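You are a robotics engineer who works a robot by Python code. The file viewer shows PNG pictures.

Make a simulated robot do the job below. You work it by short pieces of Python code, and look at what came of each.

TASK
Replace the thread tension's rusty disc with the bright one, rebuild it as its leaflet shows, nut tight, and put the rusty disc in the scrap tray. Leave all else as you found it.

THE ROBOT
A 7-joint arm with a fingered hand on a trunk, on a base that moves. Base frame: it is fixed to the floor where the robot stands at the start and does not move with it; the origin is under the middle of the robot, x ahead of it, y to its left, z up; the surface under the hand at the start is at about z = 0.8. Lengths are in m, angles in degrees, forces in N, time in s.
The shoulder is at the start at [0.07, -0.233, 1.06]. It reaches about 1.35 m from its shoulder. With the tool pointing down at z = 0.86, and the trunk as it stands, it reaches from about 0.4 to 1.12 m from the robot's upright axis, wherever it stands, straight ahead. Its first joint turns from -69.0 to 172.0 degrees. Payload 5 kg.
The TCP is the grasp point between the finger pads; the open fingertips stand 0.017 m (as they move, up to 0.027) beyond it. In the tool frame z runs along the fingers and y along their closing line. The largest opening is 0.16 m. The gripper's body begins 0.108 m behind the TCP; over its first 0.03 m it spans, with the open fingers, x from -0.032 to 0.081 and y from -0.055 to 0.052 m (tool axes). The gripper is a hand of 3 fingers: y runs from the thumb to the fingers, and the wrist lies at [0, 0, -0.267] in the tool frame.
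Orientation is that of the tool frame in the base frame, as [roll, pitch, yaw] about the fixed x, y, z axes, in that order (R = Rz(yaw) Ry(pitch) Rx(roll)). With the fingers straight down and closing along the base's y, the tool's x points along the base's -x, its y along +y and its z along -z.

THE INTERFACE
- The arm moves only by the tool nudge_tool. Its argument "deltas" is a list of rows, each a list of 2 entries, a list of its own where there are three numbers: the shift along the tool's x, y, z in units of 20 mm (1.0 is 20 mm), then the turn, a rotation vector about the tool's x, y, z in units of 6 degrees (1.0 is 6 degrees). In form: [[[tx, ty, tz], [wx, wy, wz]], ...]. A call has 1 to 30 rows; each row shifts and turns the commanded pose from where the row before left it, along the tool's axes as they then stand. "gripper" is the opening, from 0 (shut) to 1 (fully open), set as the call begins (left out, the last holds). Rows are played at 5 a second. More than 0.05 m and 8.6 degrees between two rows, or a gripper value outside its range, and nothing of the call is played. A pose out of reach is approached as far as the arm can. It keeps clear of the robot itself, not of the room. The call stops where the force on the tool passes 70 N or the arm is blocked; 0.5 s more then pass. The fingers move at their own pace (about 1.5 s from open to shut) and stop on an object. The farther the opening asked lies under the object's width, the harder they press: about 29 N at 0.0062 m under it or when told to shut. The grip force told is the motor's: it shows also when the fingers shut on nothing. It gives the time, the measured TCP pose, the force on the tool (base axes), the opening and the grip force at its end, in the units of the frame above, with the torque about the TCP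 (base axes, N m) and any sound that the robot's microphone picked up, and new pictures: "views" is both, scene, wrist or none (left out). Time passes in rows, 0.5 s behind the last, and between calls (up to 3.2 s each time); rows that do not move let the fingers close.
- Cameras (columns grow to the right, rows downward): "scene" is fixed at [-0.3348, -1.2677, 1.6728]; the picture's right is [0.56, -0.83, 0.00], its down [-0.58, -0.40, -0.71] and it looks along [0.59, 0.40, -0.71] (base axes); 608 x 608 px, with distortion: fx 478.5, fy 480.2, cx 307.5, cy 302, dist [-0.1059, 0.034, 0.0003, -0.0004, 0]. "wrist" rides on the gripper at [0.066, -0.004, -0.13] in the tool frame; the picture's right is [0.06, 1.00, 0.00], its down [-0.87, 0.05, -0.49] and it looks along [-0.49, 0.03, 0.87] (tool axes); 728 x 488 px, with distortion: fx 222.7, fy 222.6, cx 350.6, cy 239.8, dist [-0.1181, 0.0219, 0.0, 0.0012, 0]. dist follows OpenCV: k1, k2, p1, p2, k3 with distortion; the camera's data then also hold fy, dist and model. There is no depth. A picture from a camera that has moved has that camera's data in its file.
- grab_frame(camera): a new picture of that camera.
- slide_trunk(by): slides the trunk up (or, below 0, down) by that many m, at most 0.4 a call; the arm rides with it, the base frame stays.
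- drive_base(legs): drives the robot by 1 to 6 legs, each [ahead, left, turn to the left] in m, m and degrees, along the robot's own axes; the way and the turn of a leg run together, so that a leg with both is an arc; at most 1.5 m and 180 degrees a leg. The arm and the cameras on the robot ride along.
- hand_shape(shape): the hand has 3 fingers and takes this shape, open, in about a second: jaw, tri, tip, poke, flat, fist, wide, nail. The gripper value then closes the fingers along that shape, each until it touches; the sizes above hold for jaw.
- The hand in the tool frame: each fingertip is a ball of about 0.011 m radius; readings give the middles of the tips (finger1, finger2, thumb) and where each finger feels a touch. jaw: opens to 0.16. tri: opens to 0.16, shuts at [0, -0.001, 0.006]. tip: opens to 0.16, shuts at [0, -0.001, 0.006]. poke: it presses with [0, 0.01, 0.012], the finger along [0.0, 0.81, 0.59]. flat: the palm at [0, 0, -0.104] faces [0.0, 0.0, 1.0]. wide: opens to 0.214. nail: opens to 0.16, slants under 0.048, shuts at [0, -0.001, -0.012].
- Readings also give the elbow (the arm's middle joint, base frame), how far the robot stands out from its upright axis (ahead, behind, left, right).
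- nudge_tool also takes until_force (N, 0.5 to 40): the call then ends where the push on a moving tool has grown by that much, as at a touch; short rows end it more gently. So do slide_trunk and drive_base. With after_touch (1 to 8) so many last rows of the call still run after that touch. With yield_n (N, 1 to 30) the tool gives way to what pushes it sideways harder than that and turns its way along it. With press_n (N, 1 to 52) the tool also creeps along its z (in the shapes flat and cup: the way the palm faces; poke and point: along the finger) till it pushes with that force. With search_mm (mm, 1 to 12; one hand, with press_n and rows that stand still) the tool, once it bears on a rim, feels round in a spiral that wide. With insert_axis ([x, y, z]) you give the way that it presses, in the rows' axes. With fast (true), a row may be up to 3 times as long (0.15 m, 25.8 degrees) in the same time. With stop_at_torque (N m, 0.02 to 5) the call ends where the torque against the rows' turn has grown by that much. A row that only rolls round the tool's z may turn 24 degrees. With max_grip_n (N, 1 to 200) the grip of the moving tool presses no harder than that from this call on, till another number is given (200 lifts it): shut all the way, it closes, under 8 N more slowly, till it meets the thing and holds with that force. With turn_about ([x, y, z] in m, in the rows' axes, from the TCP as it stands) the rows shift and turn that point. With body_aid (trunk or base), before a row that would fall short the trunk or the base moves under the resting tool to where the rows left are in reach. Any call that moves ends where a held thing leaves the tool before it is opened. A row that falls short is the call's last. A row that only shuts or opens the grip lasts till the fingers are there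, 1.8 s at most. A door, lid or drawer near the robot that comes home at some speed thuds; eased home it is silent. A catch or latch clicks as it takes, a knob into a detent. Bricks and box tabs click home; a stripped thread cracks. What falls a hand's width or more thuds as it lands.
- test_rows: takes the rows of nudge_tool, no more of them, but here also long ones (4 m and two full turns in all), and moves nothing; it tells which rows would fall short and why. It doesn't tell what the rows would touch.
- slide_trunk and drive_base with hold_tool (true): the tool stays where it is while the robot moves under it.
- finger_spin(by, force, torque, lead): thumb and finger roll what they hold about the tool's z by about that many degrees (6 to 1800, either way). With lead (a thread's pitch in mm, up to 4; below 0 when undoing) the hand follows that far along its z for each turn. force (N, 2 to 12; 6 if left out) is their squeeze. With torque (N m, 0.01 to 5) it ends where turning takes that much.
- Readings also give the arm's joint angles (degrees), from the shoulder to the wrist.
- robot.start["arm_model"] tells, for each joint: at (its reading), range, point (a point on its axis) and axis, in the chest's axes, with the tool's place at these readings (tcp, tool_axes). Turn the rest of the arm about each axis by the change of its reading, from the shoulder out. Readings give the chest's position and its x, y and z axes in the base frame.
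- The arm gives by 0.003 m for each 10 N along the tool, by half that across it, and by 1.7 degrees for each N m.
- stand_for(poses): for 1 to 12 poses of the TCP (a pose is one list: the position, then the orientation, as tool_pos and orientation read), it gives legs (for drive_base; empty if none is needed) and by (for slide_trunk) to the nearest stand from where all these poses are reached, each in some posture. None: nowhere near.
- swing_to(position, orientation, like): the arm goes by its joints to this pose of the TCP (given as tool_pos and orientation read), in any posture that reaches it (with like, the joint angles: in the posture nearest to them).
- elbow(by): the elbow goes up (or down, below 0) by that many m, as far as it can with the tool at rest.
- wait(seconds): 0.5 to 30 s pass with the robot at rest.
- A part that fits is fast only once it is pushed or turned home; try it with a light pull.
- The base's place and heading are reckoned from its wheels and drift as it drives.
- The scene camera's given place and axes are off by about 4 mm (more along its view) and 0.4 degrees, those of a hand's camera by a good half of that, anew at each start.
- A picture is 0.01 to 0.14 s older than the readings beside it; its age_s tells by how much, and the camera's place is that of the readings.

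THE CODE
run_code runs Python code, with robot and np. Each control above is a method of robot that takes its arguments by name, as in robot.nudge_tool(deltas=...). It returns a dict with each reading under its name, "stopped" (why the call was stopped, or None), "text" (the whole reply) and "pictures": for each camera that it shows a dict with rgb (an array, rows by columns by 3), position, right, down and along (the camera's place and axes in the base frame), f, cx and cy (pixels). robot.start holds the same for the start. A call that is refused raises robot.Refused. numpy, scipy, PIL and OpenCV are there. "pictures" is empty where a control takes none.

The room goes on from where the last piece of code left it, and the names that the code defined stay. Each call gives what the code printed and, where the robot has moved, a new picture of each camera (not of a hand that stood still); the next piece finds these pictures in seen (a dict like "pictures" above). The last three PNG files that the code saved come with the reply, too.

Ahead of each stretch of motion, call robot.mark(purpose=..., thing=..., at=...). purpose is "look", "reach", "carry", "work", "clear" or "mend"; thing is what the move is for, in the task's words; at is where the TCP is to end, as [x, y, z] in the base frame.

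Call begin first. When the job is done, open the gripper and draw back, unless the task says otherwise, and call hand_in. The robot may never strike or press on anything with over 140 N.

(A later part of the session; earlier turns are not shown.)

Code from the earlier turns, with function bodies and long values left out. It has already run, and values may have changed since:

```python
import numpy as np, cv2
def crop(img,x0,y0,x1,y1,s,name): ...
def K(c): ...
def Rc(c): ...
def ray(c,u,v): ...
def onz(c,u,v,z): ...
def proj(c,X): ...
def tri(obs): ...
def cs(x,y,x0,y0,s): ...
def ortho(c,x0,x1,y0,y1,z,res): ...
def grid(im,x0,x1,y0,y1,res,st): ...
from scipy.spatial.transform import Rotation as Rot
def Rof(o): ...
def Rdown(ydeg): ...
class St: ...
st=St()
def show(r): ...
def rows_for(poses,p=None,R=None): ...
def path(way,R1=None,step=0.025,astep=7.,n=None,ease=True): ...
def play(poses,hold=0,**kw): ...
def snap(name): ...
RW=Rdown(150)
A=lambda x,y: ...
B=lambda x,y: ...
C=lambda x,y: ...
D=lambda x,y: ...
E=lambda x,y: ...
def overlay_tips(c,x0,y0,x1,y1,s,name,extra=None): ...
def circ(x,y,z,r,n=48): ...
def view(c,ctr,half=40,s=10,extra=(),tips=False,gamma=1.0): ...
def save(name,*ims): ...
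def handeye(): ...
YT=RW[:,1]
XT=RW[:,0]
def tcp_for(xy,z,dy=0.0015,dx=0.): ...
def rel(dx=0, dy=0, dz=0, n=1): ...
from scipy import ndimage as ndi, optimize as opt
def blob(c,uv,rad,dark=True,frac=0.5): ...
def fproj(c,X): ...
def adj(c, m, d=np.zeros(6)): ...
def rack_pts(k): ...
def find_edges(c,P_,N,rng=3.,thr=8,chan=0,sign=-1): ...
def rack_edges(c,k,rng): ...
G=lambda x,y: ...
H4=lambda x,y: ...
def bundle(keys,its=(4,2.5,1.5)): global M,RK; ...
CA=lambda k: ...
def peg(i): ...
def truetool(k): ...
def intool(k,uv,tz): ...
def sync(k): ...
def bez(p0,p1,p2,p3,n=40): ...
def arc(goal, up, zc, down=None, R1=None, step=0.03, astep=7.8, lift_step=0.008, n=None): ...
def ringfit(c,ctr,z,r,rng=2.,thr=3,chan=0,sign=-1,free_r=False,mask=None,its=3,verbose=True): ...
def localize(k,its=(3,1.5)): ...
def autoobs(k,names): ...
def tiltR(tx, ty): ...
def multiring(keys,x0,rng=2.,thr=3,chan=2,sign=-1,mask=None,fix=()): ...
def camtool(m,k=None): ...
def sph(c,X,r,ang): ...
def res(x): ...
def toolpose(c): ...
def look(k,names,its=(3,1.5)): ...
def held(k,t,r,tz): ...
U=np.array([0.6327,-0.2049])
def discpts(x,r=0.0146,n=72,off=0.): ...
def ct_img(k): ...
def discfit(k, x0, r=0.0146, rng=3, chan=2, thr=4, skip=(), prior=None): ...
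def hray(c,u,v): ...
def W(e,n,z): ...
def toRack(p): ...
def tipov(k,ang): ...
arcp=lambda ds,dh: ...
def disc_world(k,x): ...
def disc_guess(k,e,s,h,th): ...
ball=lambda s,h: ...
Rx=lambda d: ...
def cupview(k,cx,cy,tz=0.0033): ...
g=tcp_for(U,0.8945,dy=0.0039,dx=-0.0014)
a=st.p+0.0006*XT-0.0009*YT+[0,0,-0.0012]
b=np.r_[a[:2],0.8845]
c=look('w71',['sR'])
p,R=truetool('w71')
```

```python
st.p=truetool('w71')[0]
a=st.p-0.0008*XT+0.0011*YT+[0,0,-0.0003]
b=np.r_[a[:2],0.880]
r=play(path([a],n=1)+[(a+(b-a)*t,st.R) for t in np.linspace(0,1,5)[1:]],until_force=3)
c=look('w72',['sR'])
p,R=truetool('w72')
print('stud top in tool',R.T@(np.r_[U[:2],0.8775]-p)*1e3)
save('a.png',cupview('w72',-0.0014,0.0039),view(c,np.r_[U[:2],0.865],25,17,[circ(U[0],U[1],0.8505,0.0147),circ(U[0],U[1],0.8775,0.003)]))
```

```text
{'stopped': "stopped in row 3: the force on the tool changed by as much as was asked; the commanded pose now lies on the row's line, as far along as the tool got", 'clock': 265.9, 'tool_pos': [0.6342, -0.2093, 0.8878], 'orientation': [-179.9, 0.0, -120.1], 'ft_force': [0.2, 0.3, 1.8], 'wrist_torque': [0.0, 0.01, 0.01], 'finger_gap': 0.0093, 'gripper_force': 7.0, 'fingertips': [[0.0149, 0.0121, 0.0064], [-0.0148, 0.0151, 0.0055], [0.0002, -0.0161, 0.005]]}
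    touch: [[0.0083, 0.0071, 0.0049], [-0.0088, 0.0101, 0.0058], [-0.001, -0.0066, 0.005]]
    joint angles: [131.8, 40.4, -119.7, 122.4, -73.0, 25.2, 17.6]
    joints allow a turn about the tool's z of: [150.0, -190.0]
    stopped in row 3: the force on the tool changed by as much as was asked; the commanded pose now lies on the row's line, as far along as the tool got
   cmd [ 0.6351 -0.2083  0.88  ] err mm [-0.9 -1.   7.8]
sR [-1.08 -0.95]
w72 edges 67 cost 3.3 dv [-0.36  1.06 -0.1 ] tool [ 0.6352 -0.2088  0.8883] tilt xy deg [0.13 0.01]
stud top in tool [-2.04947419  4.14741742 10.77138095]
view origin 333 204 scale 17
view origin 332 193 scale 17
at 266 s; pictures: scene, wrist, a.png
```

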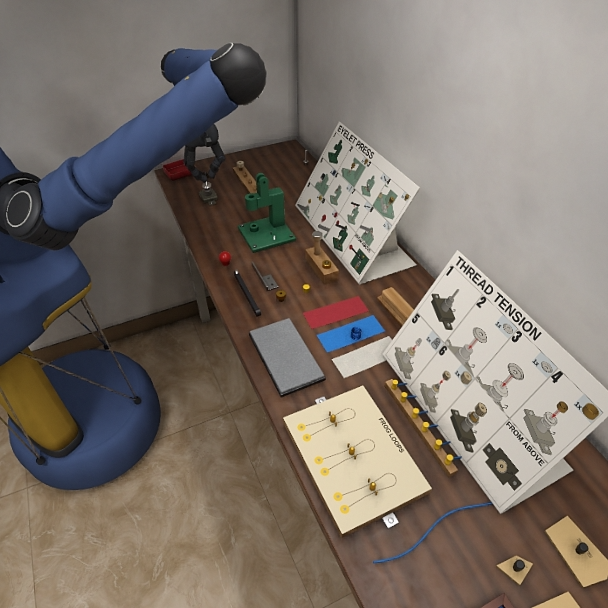

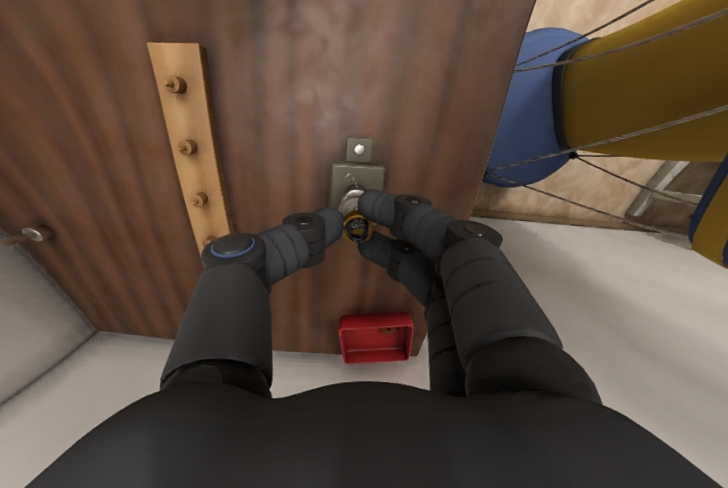

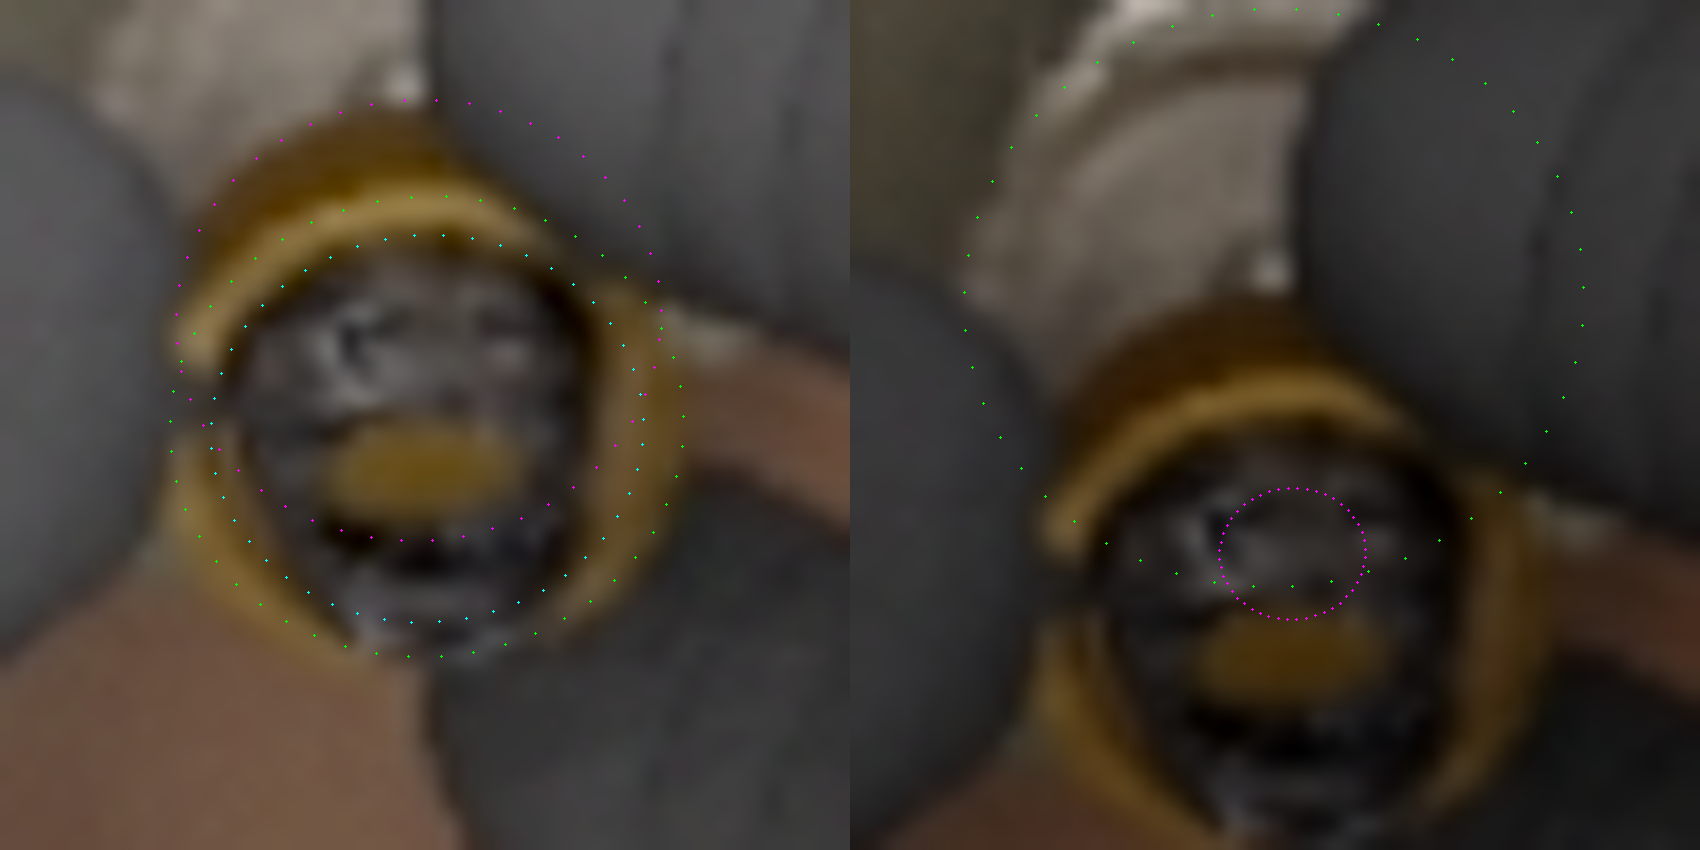

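```python
r=robot.wait(seconds=2);show(r)
F=np.array(r['ft_force']);print('tool force',RW.T@F)
c=look('w73',['sR'])
p,R=truetool('w73')
print('stud top in tool',R.T@(np.r_[U[:2],0.8775]-p)*1e3)
# average several frames for a cleaner picture
ims=[robot.grab_frame(camera='wrist') for i in range(6)]
ims=[(i['pictures']['wrist'] if 'pictures' in i else i)['rgb'].astype(float) for i in ims]
cc=dict(c);cc['rgb']=np.mean(ims,0).astype(np.uint8)
c70=CA('w70')
save('a.png',view(cc,(358,226),22,19,gamma=0.55),view(c70,(358,226),22,19,gamma=0.55))
```

```text
{'stopped': None, 'clock': 267.9, 'tool_pos': [0.633, -0.2086, 0.8887], 'orientation': [-179.9, 0.0, -120.1], 'ft_force': [0.2, -0.4, 1.4], 'wrist_torque': [0.01, -0.01, 0.01], 'finger_gap': 0.0093, 'gripper_force': 6.8, 'fingertips': [[0.0149, 0.0121, 0.0064], [-0.0148, 0.0151, 0.0055], [0.0002, -0.0161, 0.005]]}
    mean force: [0.39, -0.16, 0.96]
    touch: [[0.0075, 0.008, 0.0058], [-0.0091, 0.0099, 0.0063], [-0.0018, -0.0072, 0.0055]]
    joint angles: [131.8, 40.5, -119.7, 122.5, -73.0, 25.1, 17.7]
tool force [ 0.24641016 -0.37320508 -1.4       ]
sR [0.9  0.15]
w73 edges 68 cost 3.3 dv [ 0.51 -0.47  0.45] tool [ 0.6339 -0.2085  0.888 ] tilt xy deg [ 0.21 -0.04]
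stud top in tool [-2.46425246  2.8736117  10.5325067 ]
view origin 336 204 scale 19
view origin 336 204 scale 19
at 268 s; pictures: scene, wrist, a.png
```

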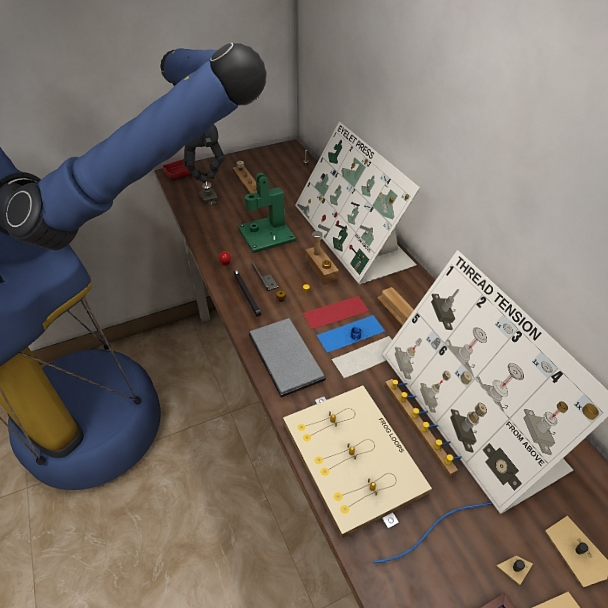

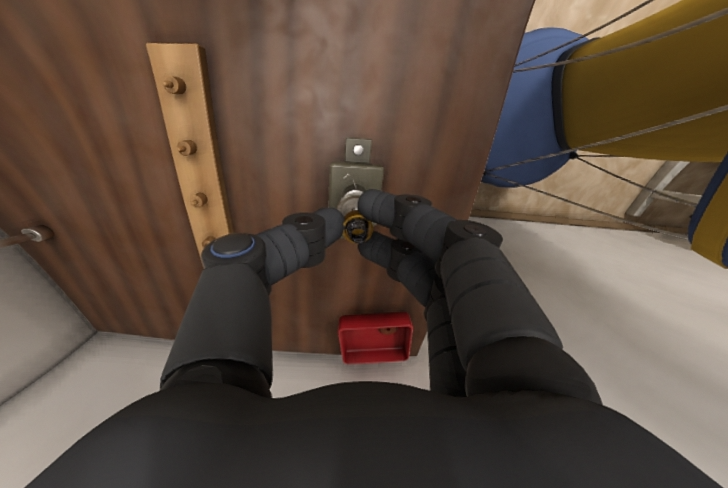

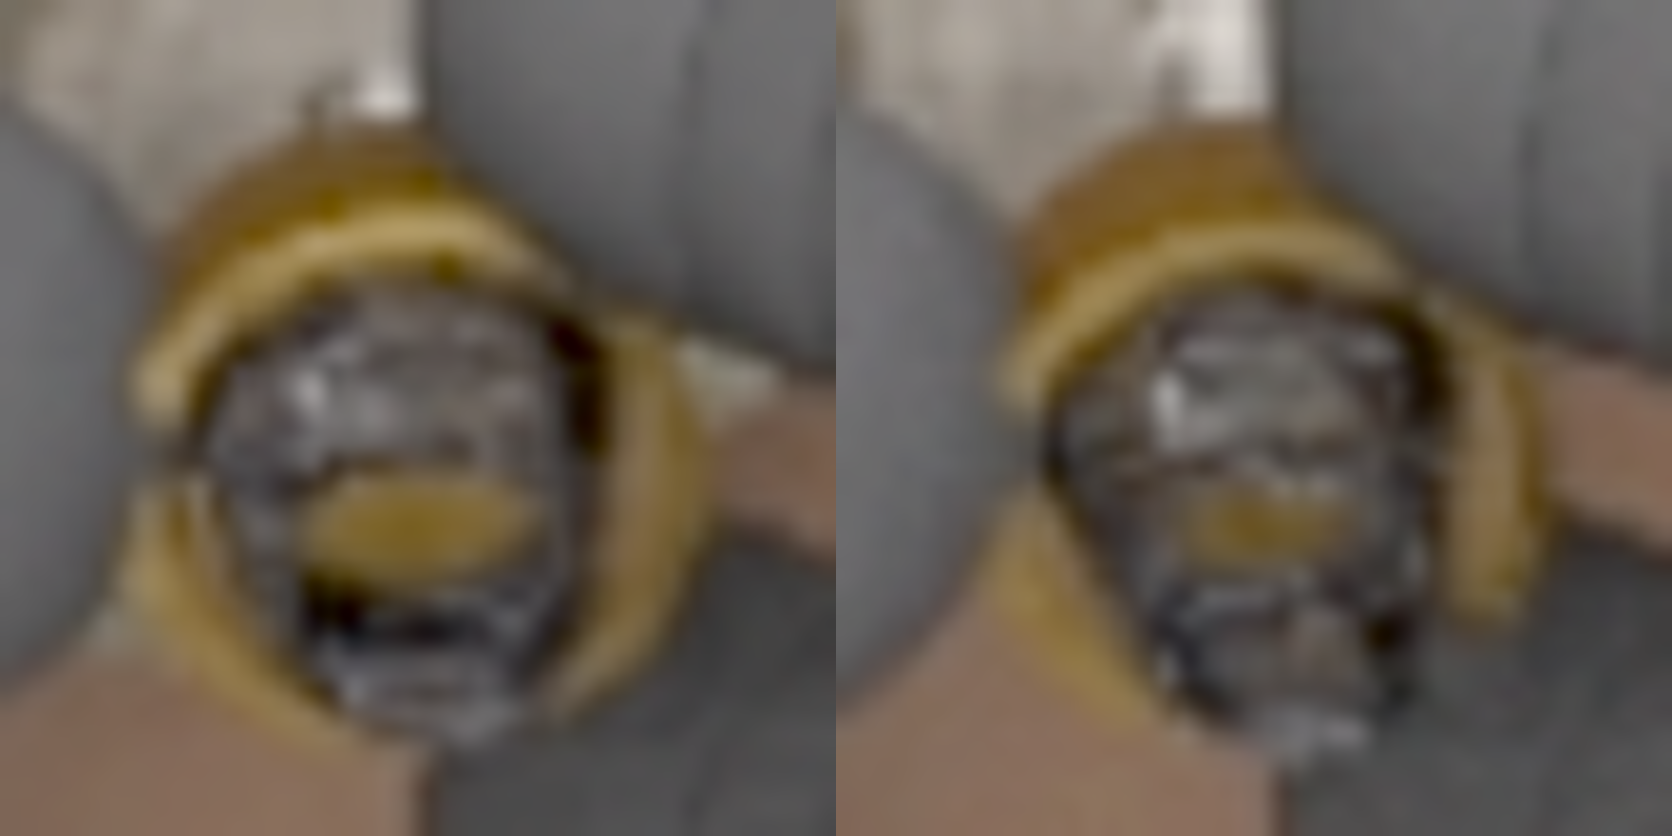

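```python
def cupfit(k,top,bot,tc,org=(336,204),s=19,x0=(-0.0014,0.0035,0.003,0,0)):
    c=CA(k);p,R=truetool(k)
    T=np.array(top)/s+np.array(org)-.5;B=np.array(bot)/s+np.array(org)-.5
    def ring(y,dz,r,n=720):
        Rr=Rot.from_rotvec([y[3],y[4],0]).as_matrix()
        return p+(R@(y[:3]+(Rr@circ(0,0,dz,r,n).T).T).T).T
    def f(y):
        a=fproj(c,ring(y,0,0.0101));b=fproj(c,ring(y,0.01,0.0101))
        res=[np.min(np.linalg.norm(a-t,axis=1)) for t in T]+[np.min(np.linalg.norm(b-t,axis=1)) for t in B]
        ax=Rot.from_rotvec([y[3],y[4],0]).apply([0,0,1]);q=y[:3]+ax*(tc[2]-y[2])/ax[2]
        return np.r_[res,(q[:2]-tc[:2])/0.0003*0.4]
    S=opt.least_squares(f,x0,x_scale=[1e-3]*3+[.05]*2,diff_step=None,method='trf',jac='3-point')
    S2=opt.minimize(lambda y:np.sum(f(y*np.array([1e-3]*3+[.05]*2))**2),S.x/np.array([1e-3]*3+[.05]*2),method='Nelder-Mead')
    y=S2.x*np.array([1e-3]*3+[.05]*2)
    ax=Rot.from_rotvec([y[3],y[4],0]).apply([0,0,1])
    print(k,'top',np.round(y[:3]*1e3,2),'tilt',np.round(np.degrees(y[3:]),1),'bottom',np.round((y[:3]+0.01*ax)*1e3,2),'cost',round(S2.fun,2))
    return y,[ring(y,0,0.0101,60),ring(y,0.01,0.0101,60),ring(y,0.009,0.0033,30)]
def tcen(ts):
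    out=[]
    for t in ts:
        t=np.array(t);A=2*(t[0,:2]-t[1:,:2]);b=np.sum(t[0,:2]**2)-np.sum(t[1:,:2]**2,1);out.append(np.r_[np.linalg.solve(A,b),t[:,2].mean()])
    print(np.round(np.array(out)*1e3,2));return np.mean(out,0)
t70=tcen([[[0.0078,0.008,0.0062],[-0.0088,0.0105,0.006],[-0.0009,-0.0063,0.005]],[[0.008,0.0075,0.0066],[-0.009,0.0092,0.0057],[-0.0012,-0.006,0.0059]]])
t73=tcen([[[0.0076,0.0079,0.0053],[-0.0093,0.01,0.006],[-0.0008,-0.0072,0.0061]],[[0.0083,0.0071,0.0049],[-0.0088,0.0101,0.0058],[-0.001,-0.0066,0.005]],[[0.0075,0.008,0.0058],[-0.0091,0.0099,0.0063],[-0.0018,-0.0072,0.0055]]])
y1,o1=cupfit('w73',[(130,385),(200,290),(290,222),(390,197),(470,205),(715,470),(690,580),(630,660),(565,720),(130,560),(190,665),(270,730),(330,752)],[(170,255),(230,180),(300,138),(380,122),(420,125)],t73)
y0,o0=cupfit('w70',[(164,380),(224,300),(300,240),(420,218),(500,235),(712,500),(690,600),(150,560),(200,660),(290,735)],[(185,240),(250,170),(330,132),(420,122)],t70)
sd=circ(U[0],U[1],0.8775,0.0025,30)
save('a.png',view(cc,(358,226),22,19,o1+[sd],gamma=0.55),view(c70,(358,226),22,19,o0+[sd],gamma=0.55))
```

```text
[[-1.33  3.76  5.73]
 [-0.96  3.72  6.07]]
[[-1.57  3.12  5.8 ]
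 [-1.14  3.5   5.23]
 [-1.48  3.05  5.87]]
w73 top [0.06 3.23 0.44] tilt [ 0.4 -8. ] bottom [-1.33  3.15 10.34] cost 2.41
w70 top [-0.82  3.85  1.28] tilt [ 1.  -2.9] bottom [-1.32  3.68 11.27] cost 0.92
view origin 336 204 scale 19
view origin 336 204 scale 19
at 268 s; pictures: a.png
```

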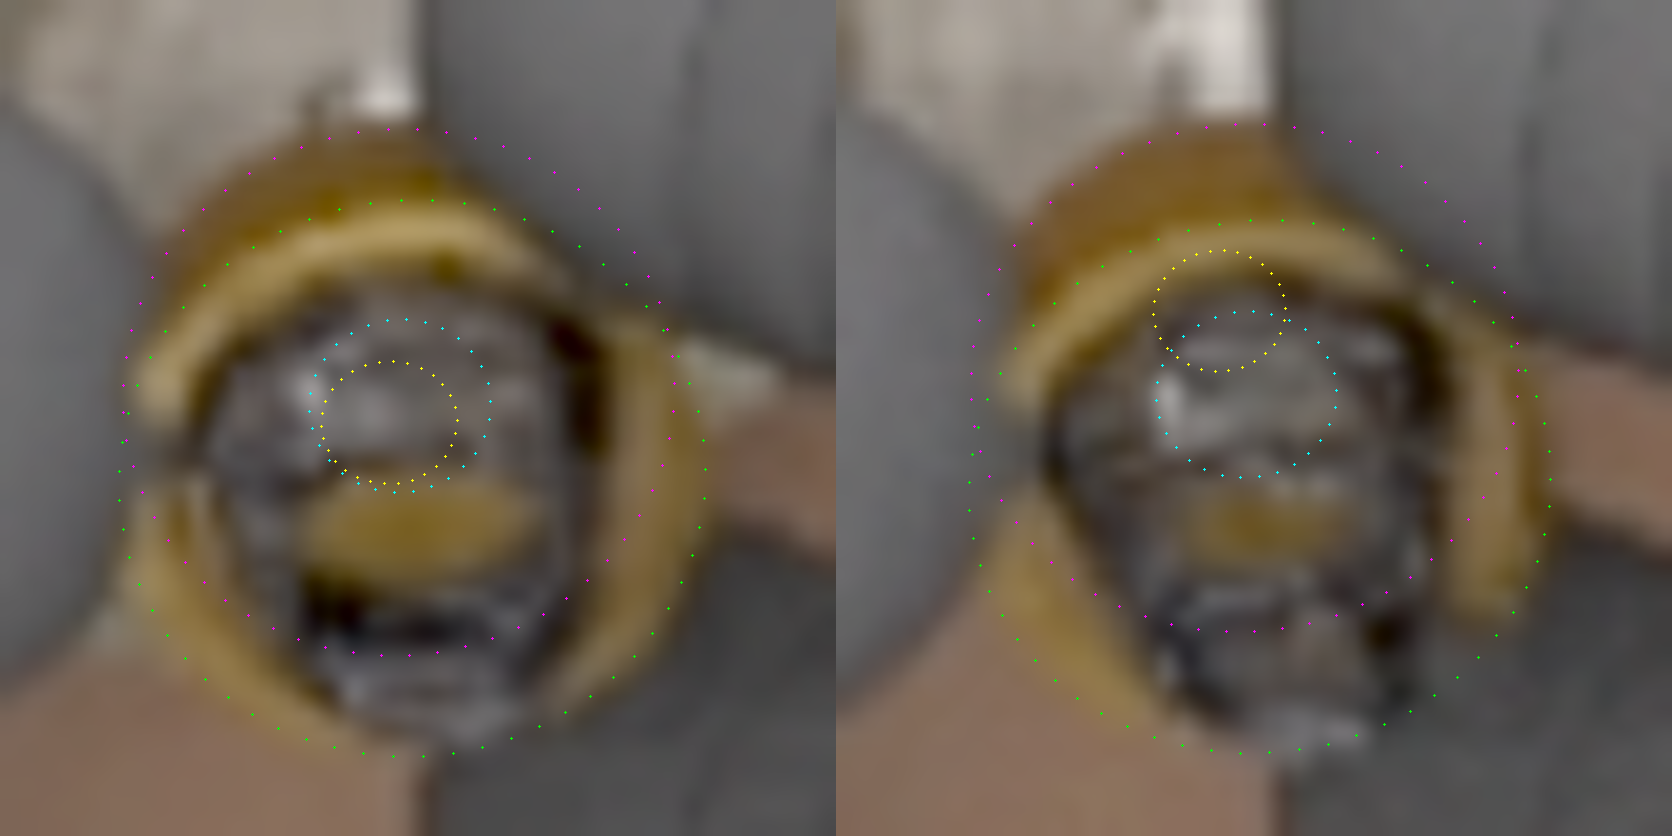

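```python
st.p=truetool('w73')[0]
a=st.p-0.0013*XT+[0,0,0.0003]
b=np.r_[a[:2],0.880]
r=play(path([a],n=2)+[(a,st.R)]+[(a+(b-a)*t,st.R) for t in np.linspace(0,1,6)[1:]],until_force=3)
c=look('w74',['sR'])
p,R=truetool('w74')
print('stud top in tool',R.T@(np.r_[U[:2],0.8775]-p)*1e3)
save('a.png',view(c,(358,226),22,19,[sd],gamma=0.55),view(cc,(358,226),22,19,gamma=0.55))
```

```text
{'stopped': None, 'clock': 269.9, 'tool_pos': [0.6331, -0.2082, 0.8812], 'orientation': [-179.9, 0.0, -120.1], 'ft_force': [0.6, 0.1, -0.1], 'wrist_torque': [0.04, 0.01, -0.01], 'finger_gap': 0.0093, 'gripper_force': 6.5, 'fingertips': [[0.0149, 0.0121, 0.0064], [-0.0148, 0.0151, 0.0055], [0.0002, -0.0161, 0.005]]}
    touch: [[0.0078, 0.0074, 0.0059], [-0.0087, 0.0103, 0.0062], [-0.0012, -0.0075, 0.0049]]
    joint angles: [131.1, 40.4, -119.7, 122.7, -72.7, 24.4, 18.0]
    joints allow a turn about the tool's z of: [150.0, -190.0]
   cmd [ 0.6346 -0.2073  0.88  ] err mm [-1.5 -0.9  1.2]
sR [0.41 0.16]
w74 edges 71 cost 2.5 dv [ 0.1  -0.28 -0.14] tool [ 0.6342 -0.2072  0.8798] tilt xy deg [ 0.21 -0.09]
stud top in tool [-1.24025635  2.50564653  2.28260546]
view origin 336 204 scale 19
view origin 336 204 scale 19
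at 270 s; pictures: scene, wrist, a.png
```

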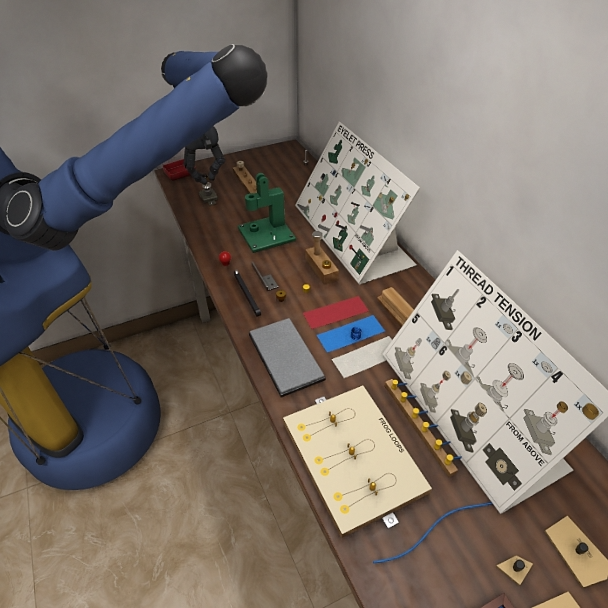

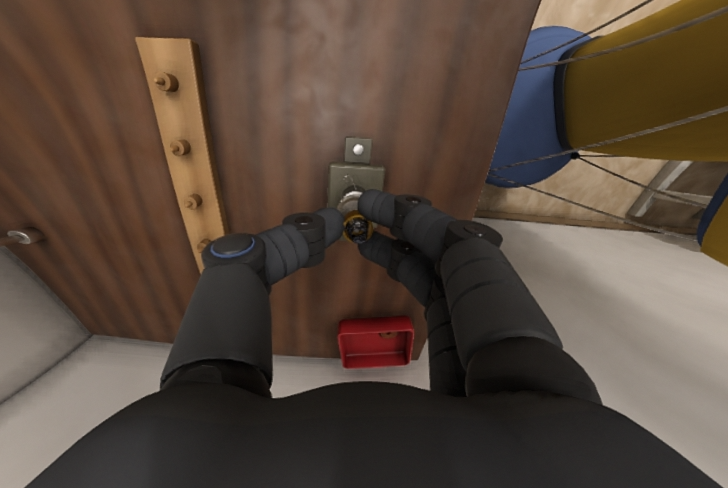

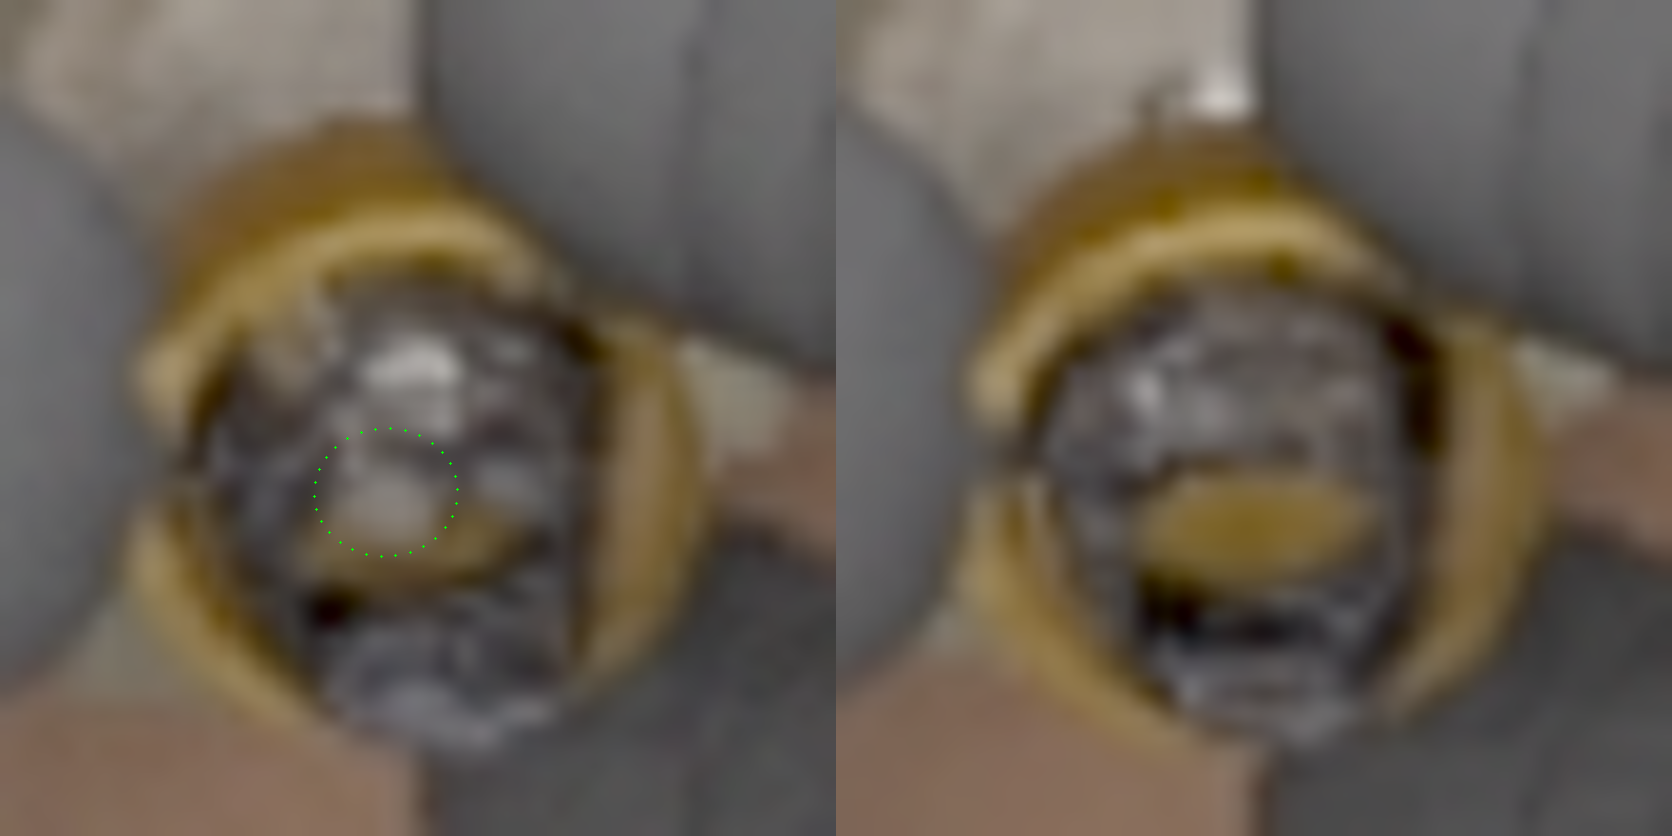

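```python
st.p=truetool('w74')[0]
b=np.r_[st.p[:2],0.8666]-0.0003*YT
r=play(path([b],n=5),until_force=3)
c=look('w75',['sR'])
p,R=truetool('w75')
print('stud top in tool',R.T@(np.r_[U[:2],0.8775]-p)*1e3)
save('a.png',view(c,(358,228),26,16,[sd],gamma=0.55))
```

```text
{'stopped': "stopped in row 5: the force on the tool changed by as much as was asked; the commanded pose now lies on the row's line, as far along as the tool got", 'clock': 271.5, 'tool_pos': [0.6363, -0.2073, 0.87], 'orientation': [-180.0, 0.0, -120.1], 'ft_force': [-1.9, -1.1, 2.1], 'wrist_torque': [-0.02, 0.03, 0.0], 'finger_gap': 0.0093, 'gripper_force': 7.0, 'fingertips': [[0.0149, 0.0121, 0.0064], [-0.0148, 0.0151, 0.0055], [0.0002, -0.0161, 0.005]]}
    touch: [[0.009, 0.0082, 0.0072], [-0.0094, 0.011, 0.009], [-0.0015, -0.0072, 0.005]]
    joint angles: [130.1, 40.4, -119.8, 122.7, -72.4, 23.4, 18.1]
    joints allow a turn about the tool's z of: [150.0, -190.0]
    stopped in row 5: the force on the tool changed by as much as was asked; the commanded pose now lies on the row's line, as far along as the tool got
   cmd [ 0.6345 -0.2074  0.8666] err mm [1.8 0.1 3.4]
sR [-0.36 -0.06]
w75 edges 71 cost 2.4 dv [-0.18  0.05  0.49] tool [ 0.636  -0.2072  0.869 ] tilt xy deg [ 0.13 -0.06]
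stud top in tool [-0.32200388  3.92640843 -8.49246852]
view origin 332 202 scale 16
at 272 s; pictures: scene, wrist, a.png
```

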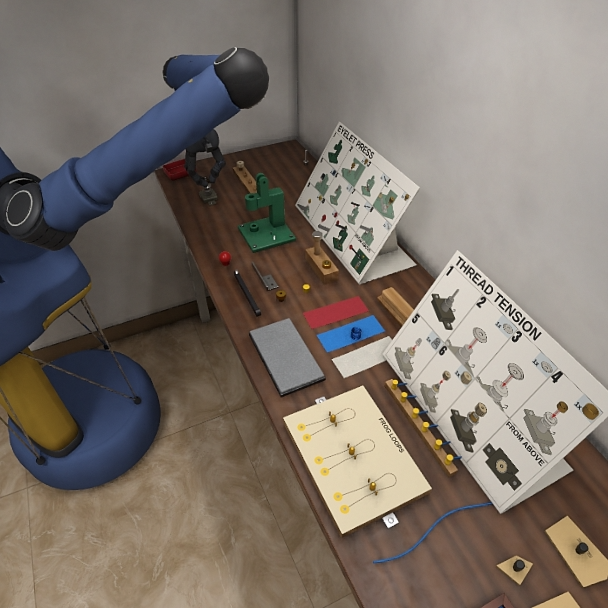

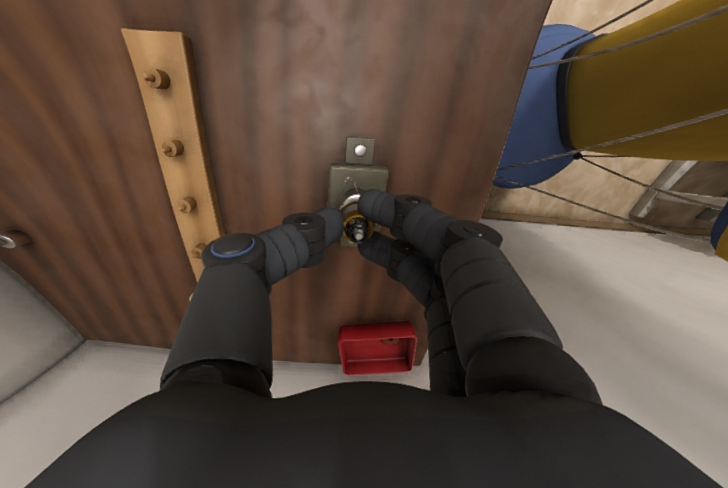

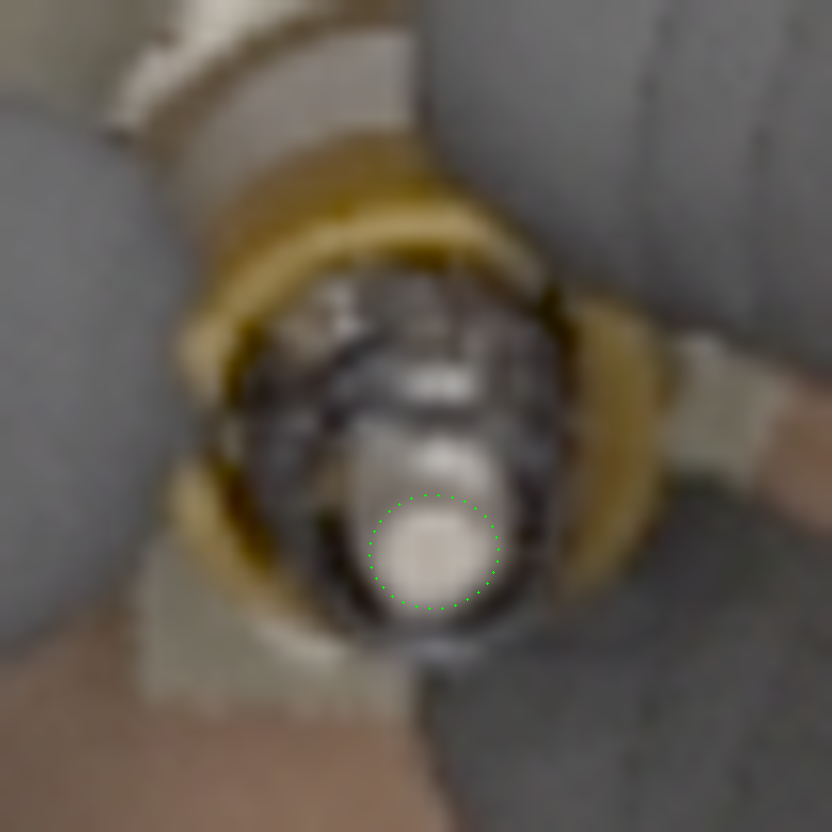

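```python
st.p=truetool('w75')[0]
a=st.p+[0,0,0.001]
g=np.r_[st.p[:2],0.908]
robot.mark(purpose='clear',thing='the brass cup with the spring',at=[float(v) for v in g])
ps=[(a,st.R)]*3;p0=st.p.copy();st.p=a;ps+=path([g],step=0.012);st.p=p0
r=play(ps,gripper=0.22)
c=look('w76',['sR'])
save('a.png',view(c,np.r_[U[:2],0.858],28,15,[circ(U[0],U[1],0.8505,0.0147),circ(U[0],U[1],0.8585,0.0101),circ(U[0],U[1],0.8487,0.0101)],gamma=0.7),view(c,np.r_[U[:2],0.858],28,15,gamma=0.7))
```

```text
{'stopped': None, 'clock': 274.4, 'tool_pos': [0.6351, -0.207, 0.9091], 'orientation': [-180.0, 0.0, -120.1], 'ft_force': [-0.5, -0.1, 0.5], 'wrist_torque': [-0.01, -0.01, -0.01], 'finger_gap': 0.035, 'gripper_force': 0.0, 'fingertips': [[0.0151, 0.0282, 0.0062], [-0.0153, 0.0278, 0.0049], [-0.0002, -0.0291, 0.0049]]}
    joint angles: [135.6, 39.1, -122.3, 121.8, -71.2, 28.0, 17.5]
    joints allow a turn about the tool's z of: [150.0, -190.0]
   cmd [ 0.636  -0.2072  0.908 ] err mm [-0.9  0.2  1.1]
sR [ 0.46 -0.31]
w76 edges 69 cost 2.1 dv [0.52 0.04 0.37] tool [ 0.6356 -0.2069  0.909 ] tilt xy deg [ 0.2  -0.08]
view origin 328 175 scale 15
view origin 328 175 scale 15
at 274 s; pictures: scene, wrist, a.png
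```

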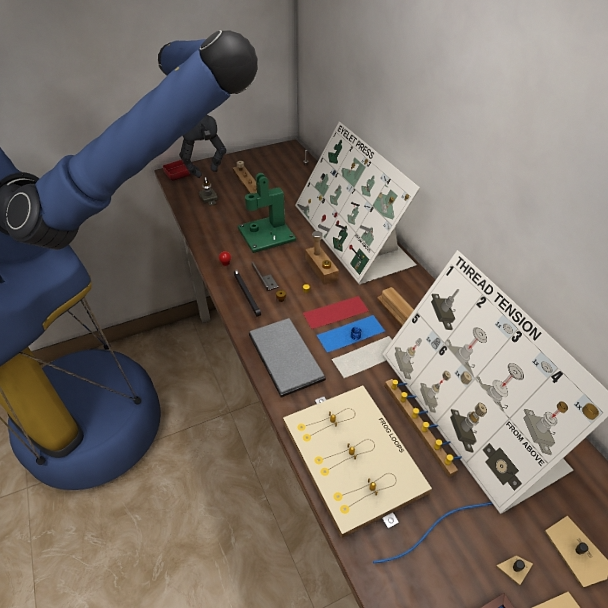

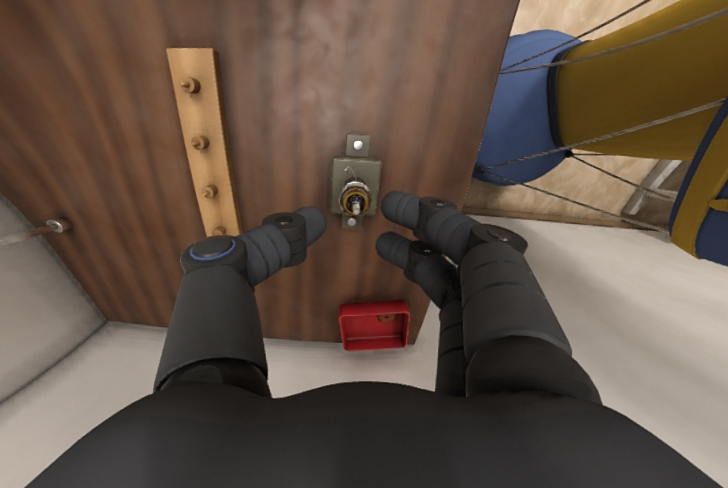

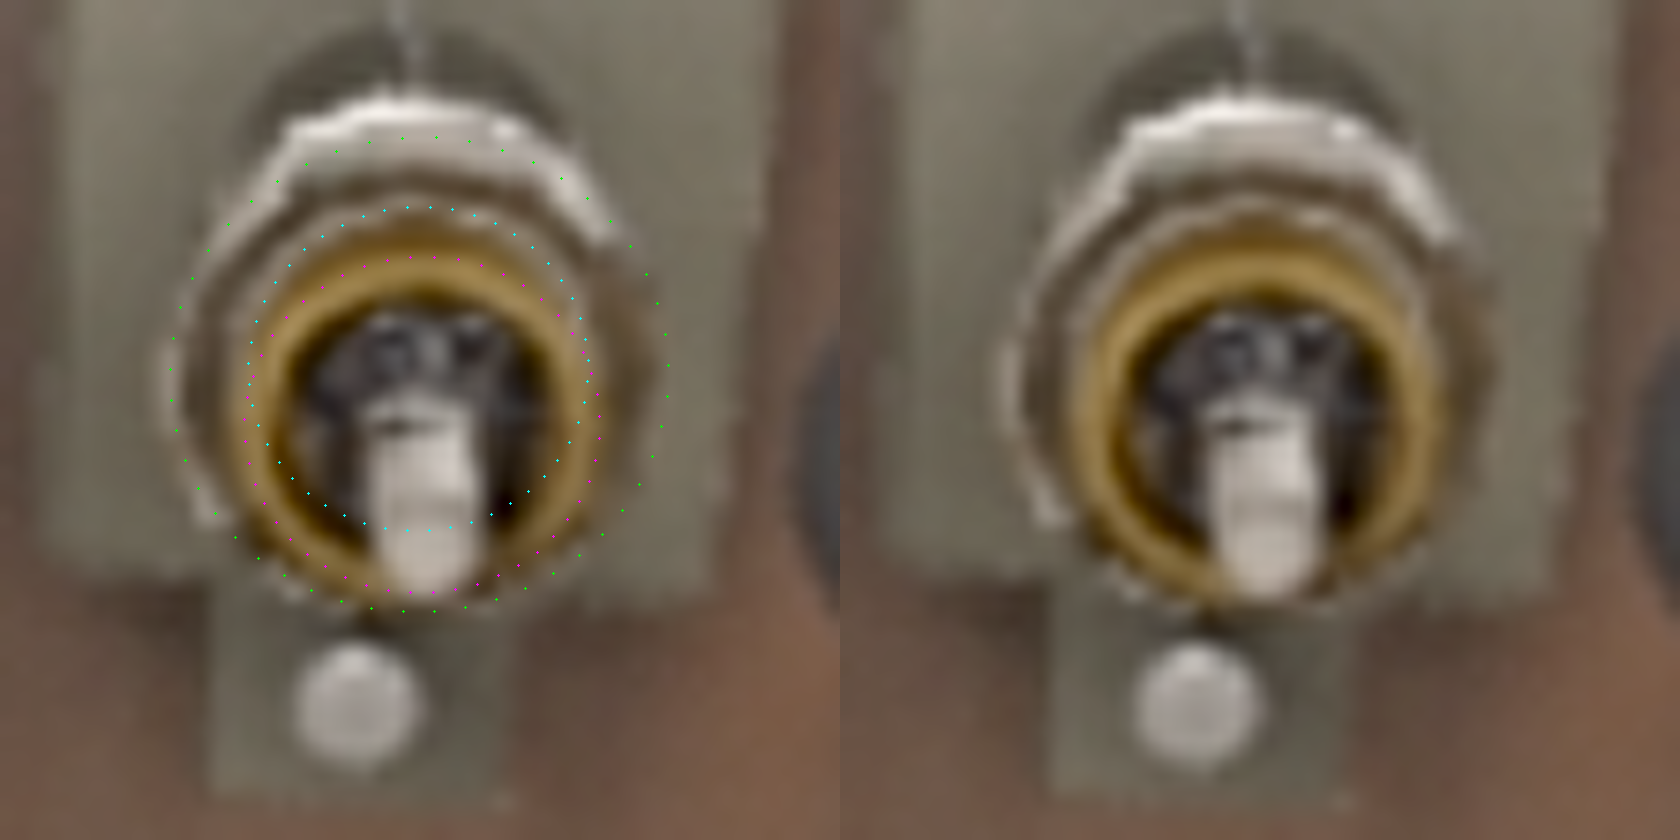

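```python
st.p=truetool('w76')[0]
nutxy=np.array([0.8234,-0.1897])
g=tcp_for(nutxy,0.857,dy=0.001,dx=-0.0005)
robot.mark(purpose='reach',thing='the nut',at=[float(g[0]),float(g[1]),0.840])
r=play(arc(g,0.0,0.915,down=0.90,step=0.028),gripper=0.24)
c=look('w77',['sL','p3sh'])
xn=ringfit(c,nutxy,0.840,0.0122,chan=2,free_r=True)
p,R=truetool('w77');print('nut top in tool',R.T@(np.r_[xn[:2],0.840]-p)*1e3)
save('a.png',view(c,np.r_[nutxy,0.835],35,12,[circ(xn[0],xn[1],0.840,xn[2]),circ(xn[0],xn[1],0.8245,xn[2])],gamma=0.8),
     view(c,np.r_[U[:2],0.858],60,7,[circ(U[0],U[1],0.8505,0.0147),circ(U[0],U[1],0.8585,0.0101),circ(U[0],U[1],0.8487,0.0101)],gamma=0.7))
```

```text
{'stopped': None, 'clock': 276.9, 'tool_pos': [0.8232, -0.1904, 0.8567], 'orientation': [-180.0, 0.0, -120.1], 'ft_force': [-0.6, 0.3, 0.4], 'wrist_torque': [-0.02, -0.01, 0.01], 'finger_gap': 0.0377, 'gripper_force': 0.0, 'fingertips': [[0.0146, 0.0303, 0.0072], [-0.0155, 0.0299, 0.0061], [0.0006, -0.0309, 0.0054]]}
    joint angles: [125.1, 27.8, -126.9, 95.3, -68.6, 28.3, 3.0]
    joints allow a turn about the tool's z of: [170.0, -180.0]
   cmd [ 0.824  -0.1906  0.857 ] err mm [-0.8  0.2 -0.3]
sL [0.98 1.04]
ring [ 0.7702  -0.2743   0.00586] n 60 rms 0.23
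p3sh [2.43 1.01]
w77 edges 57 cost 10.7 dv [ 0.96 -0.92  0.28] tool [ 0.8236 -0.1911  0.8567] tilt xy deg [ 0.07 -0.13]
ring [ 0.82355 -0.18914  0.01221] n 60 rms 0.16
nut top in tool [-1.73255912  1.02679963 16.68575018]
view origin 318 182 scale 12
view origin 623 -6 scale 7
at 277 s; pictures: scene, wrist, a.png
```

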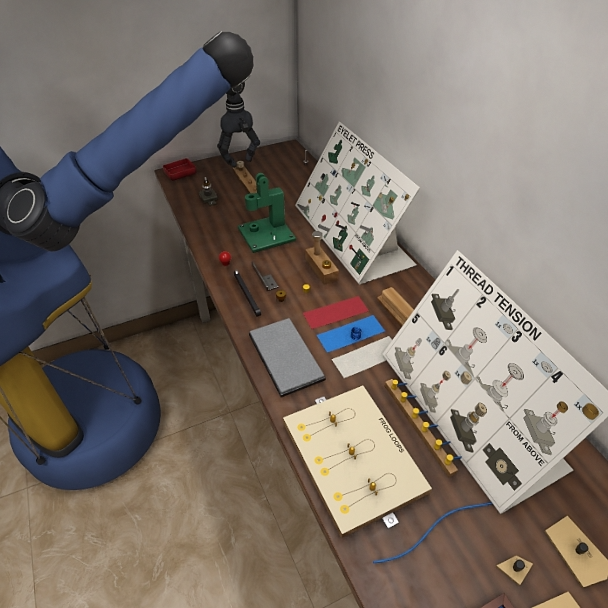

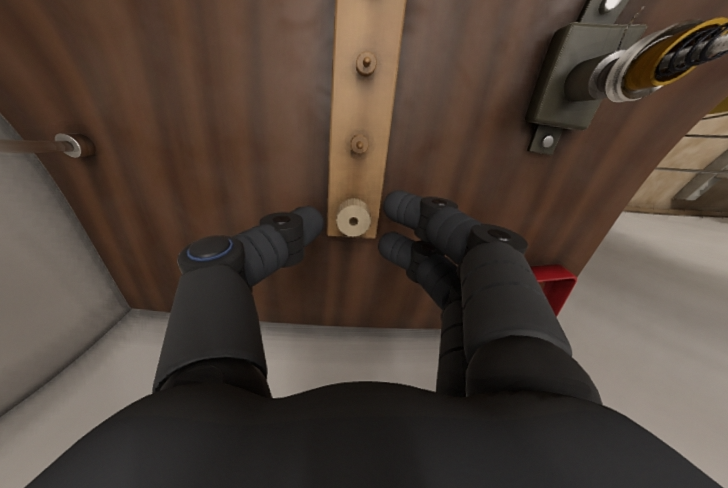

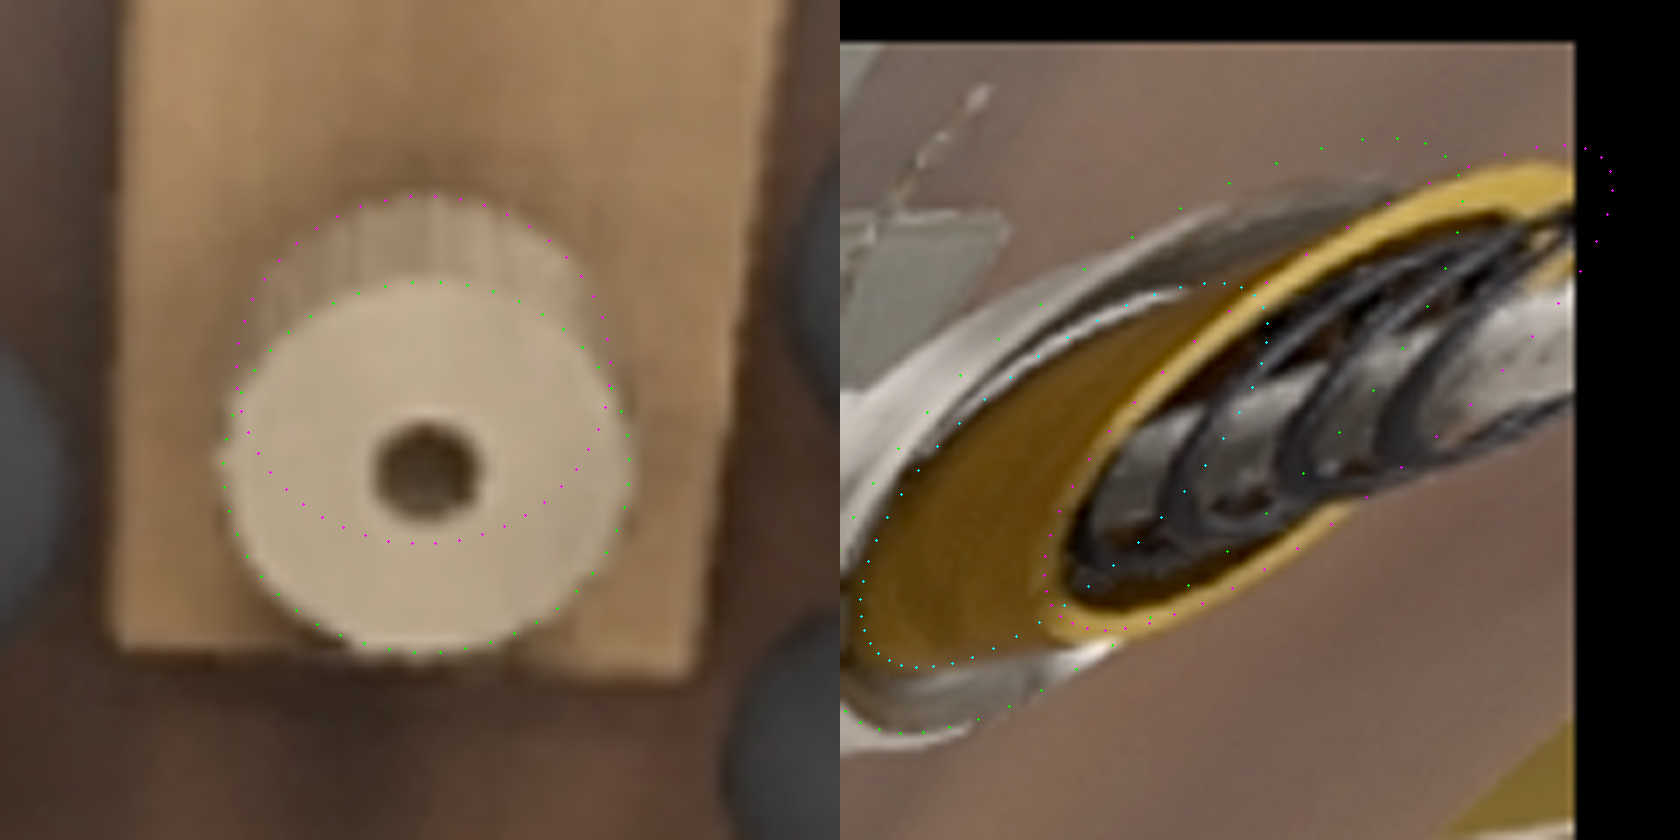

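```python
st.p=truetool('w77')[0]
g=tcp_for(xn[:2],0.8402,dy=0.0008,dx=-0.0003)
r=play(path([g],step=0.006),until_force=3)
c=look('w78',['sL','p3sh'])
xn2=ringfit(c,xn[:2],0.840,0.0122,chan=2,free_r=True)
p,R=truetool('w78');print('nut top in tool',R.T@(np.r_[xn2[:2],0.840]-p)*1e3)
```

```text
{'stopped': None, 'clock': 278.1, 'tool_pos': [0.8246, -0.1901, 0.8403], 'orientation': [-180.0, 0.0, -120.1], 'ft_force': [-0.1, 0.0, -0.7], 'wrist_torque': [0.0, -0.03, 0.0], 'finger_gap': 0.0377, 'gripper_force': 0.0, 'fingertips': [[0.0146, 0.0303, 0.0072], [-0.0155, 0.0299, 0.0061], [0.0006, -0.0309, 0.0054]]}
    joint angles: [123.9, 27.8, -126.8, 95.5, -67.9, 27.1, 3.5]
    joints allow a turn about the tool's z of: [170.0, -180.0]
   cmd [ 0.8241 -0.1898  0.8402] err mm [ 0.5 -0.3  0.1]
sL [-1.2  -0.41]
ring [ 0.7721  -0.27616  0.00587] n 60 rms 0.22
p3sh [-1.77 -0.53]
w78 edges 42 cost 10.0 dv [-0.76  0.69  0.01] tool [ 0.8249 -0.1892  0.8405] tilt xy deg [ 0.22 -0.1 ]
ring [ 0.82353 -0.18902  0.01222] n 60 rms 0.1
nut top in tool [0.54589309 1.24247576 0.51351952]
at 278 s; pictures: scene, wrist
```

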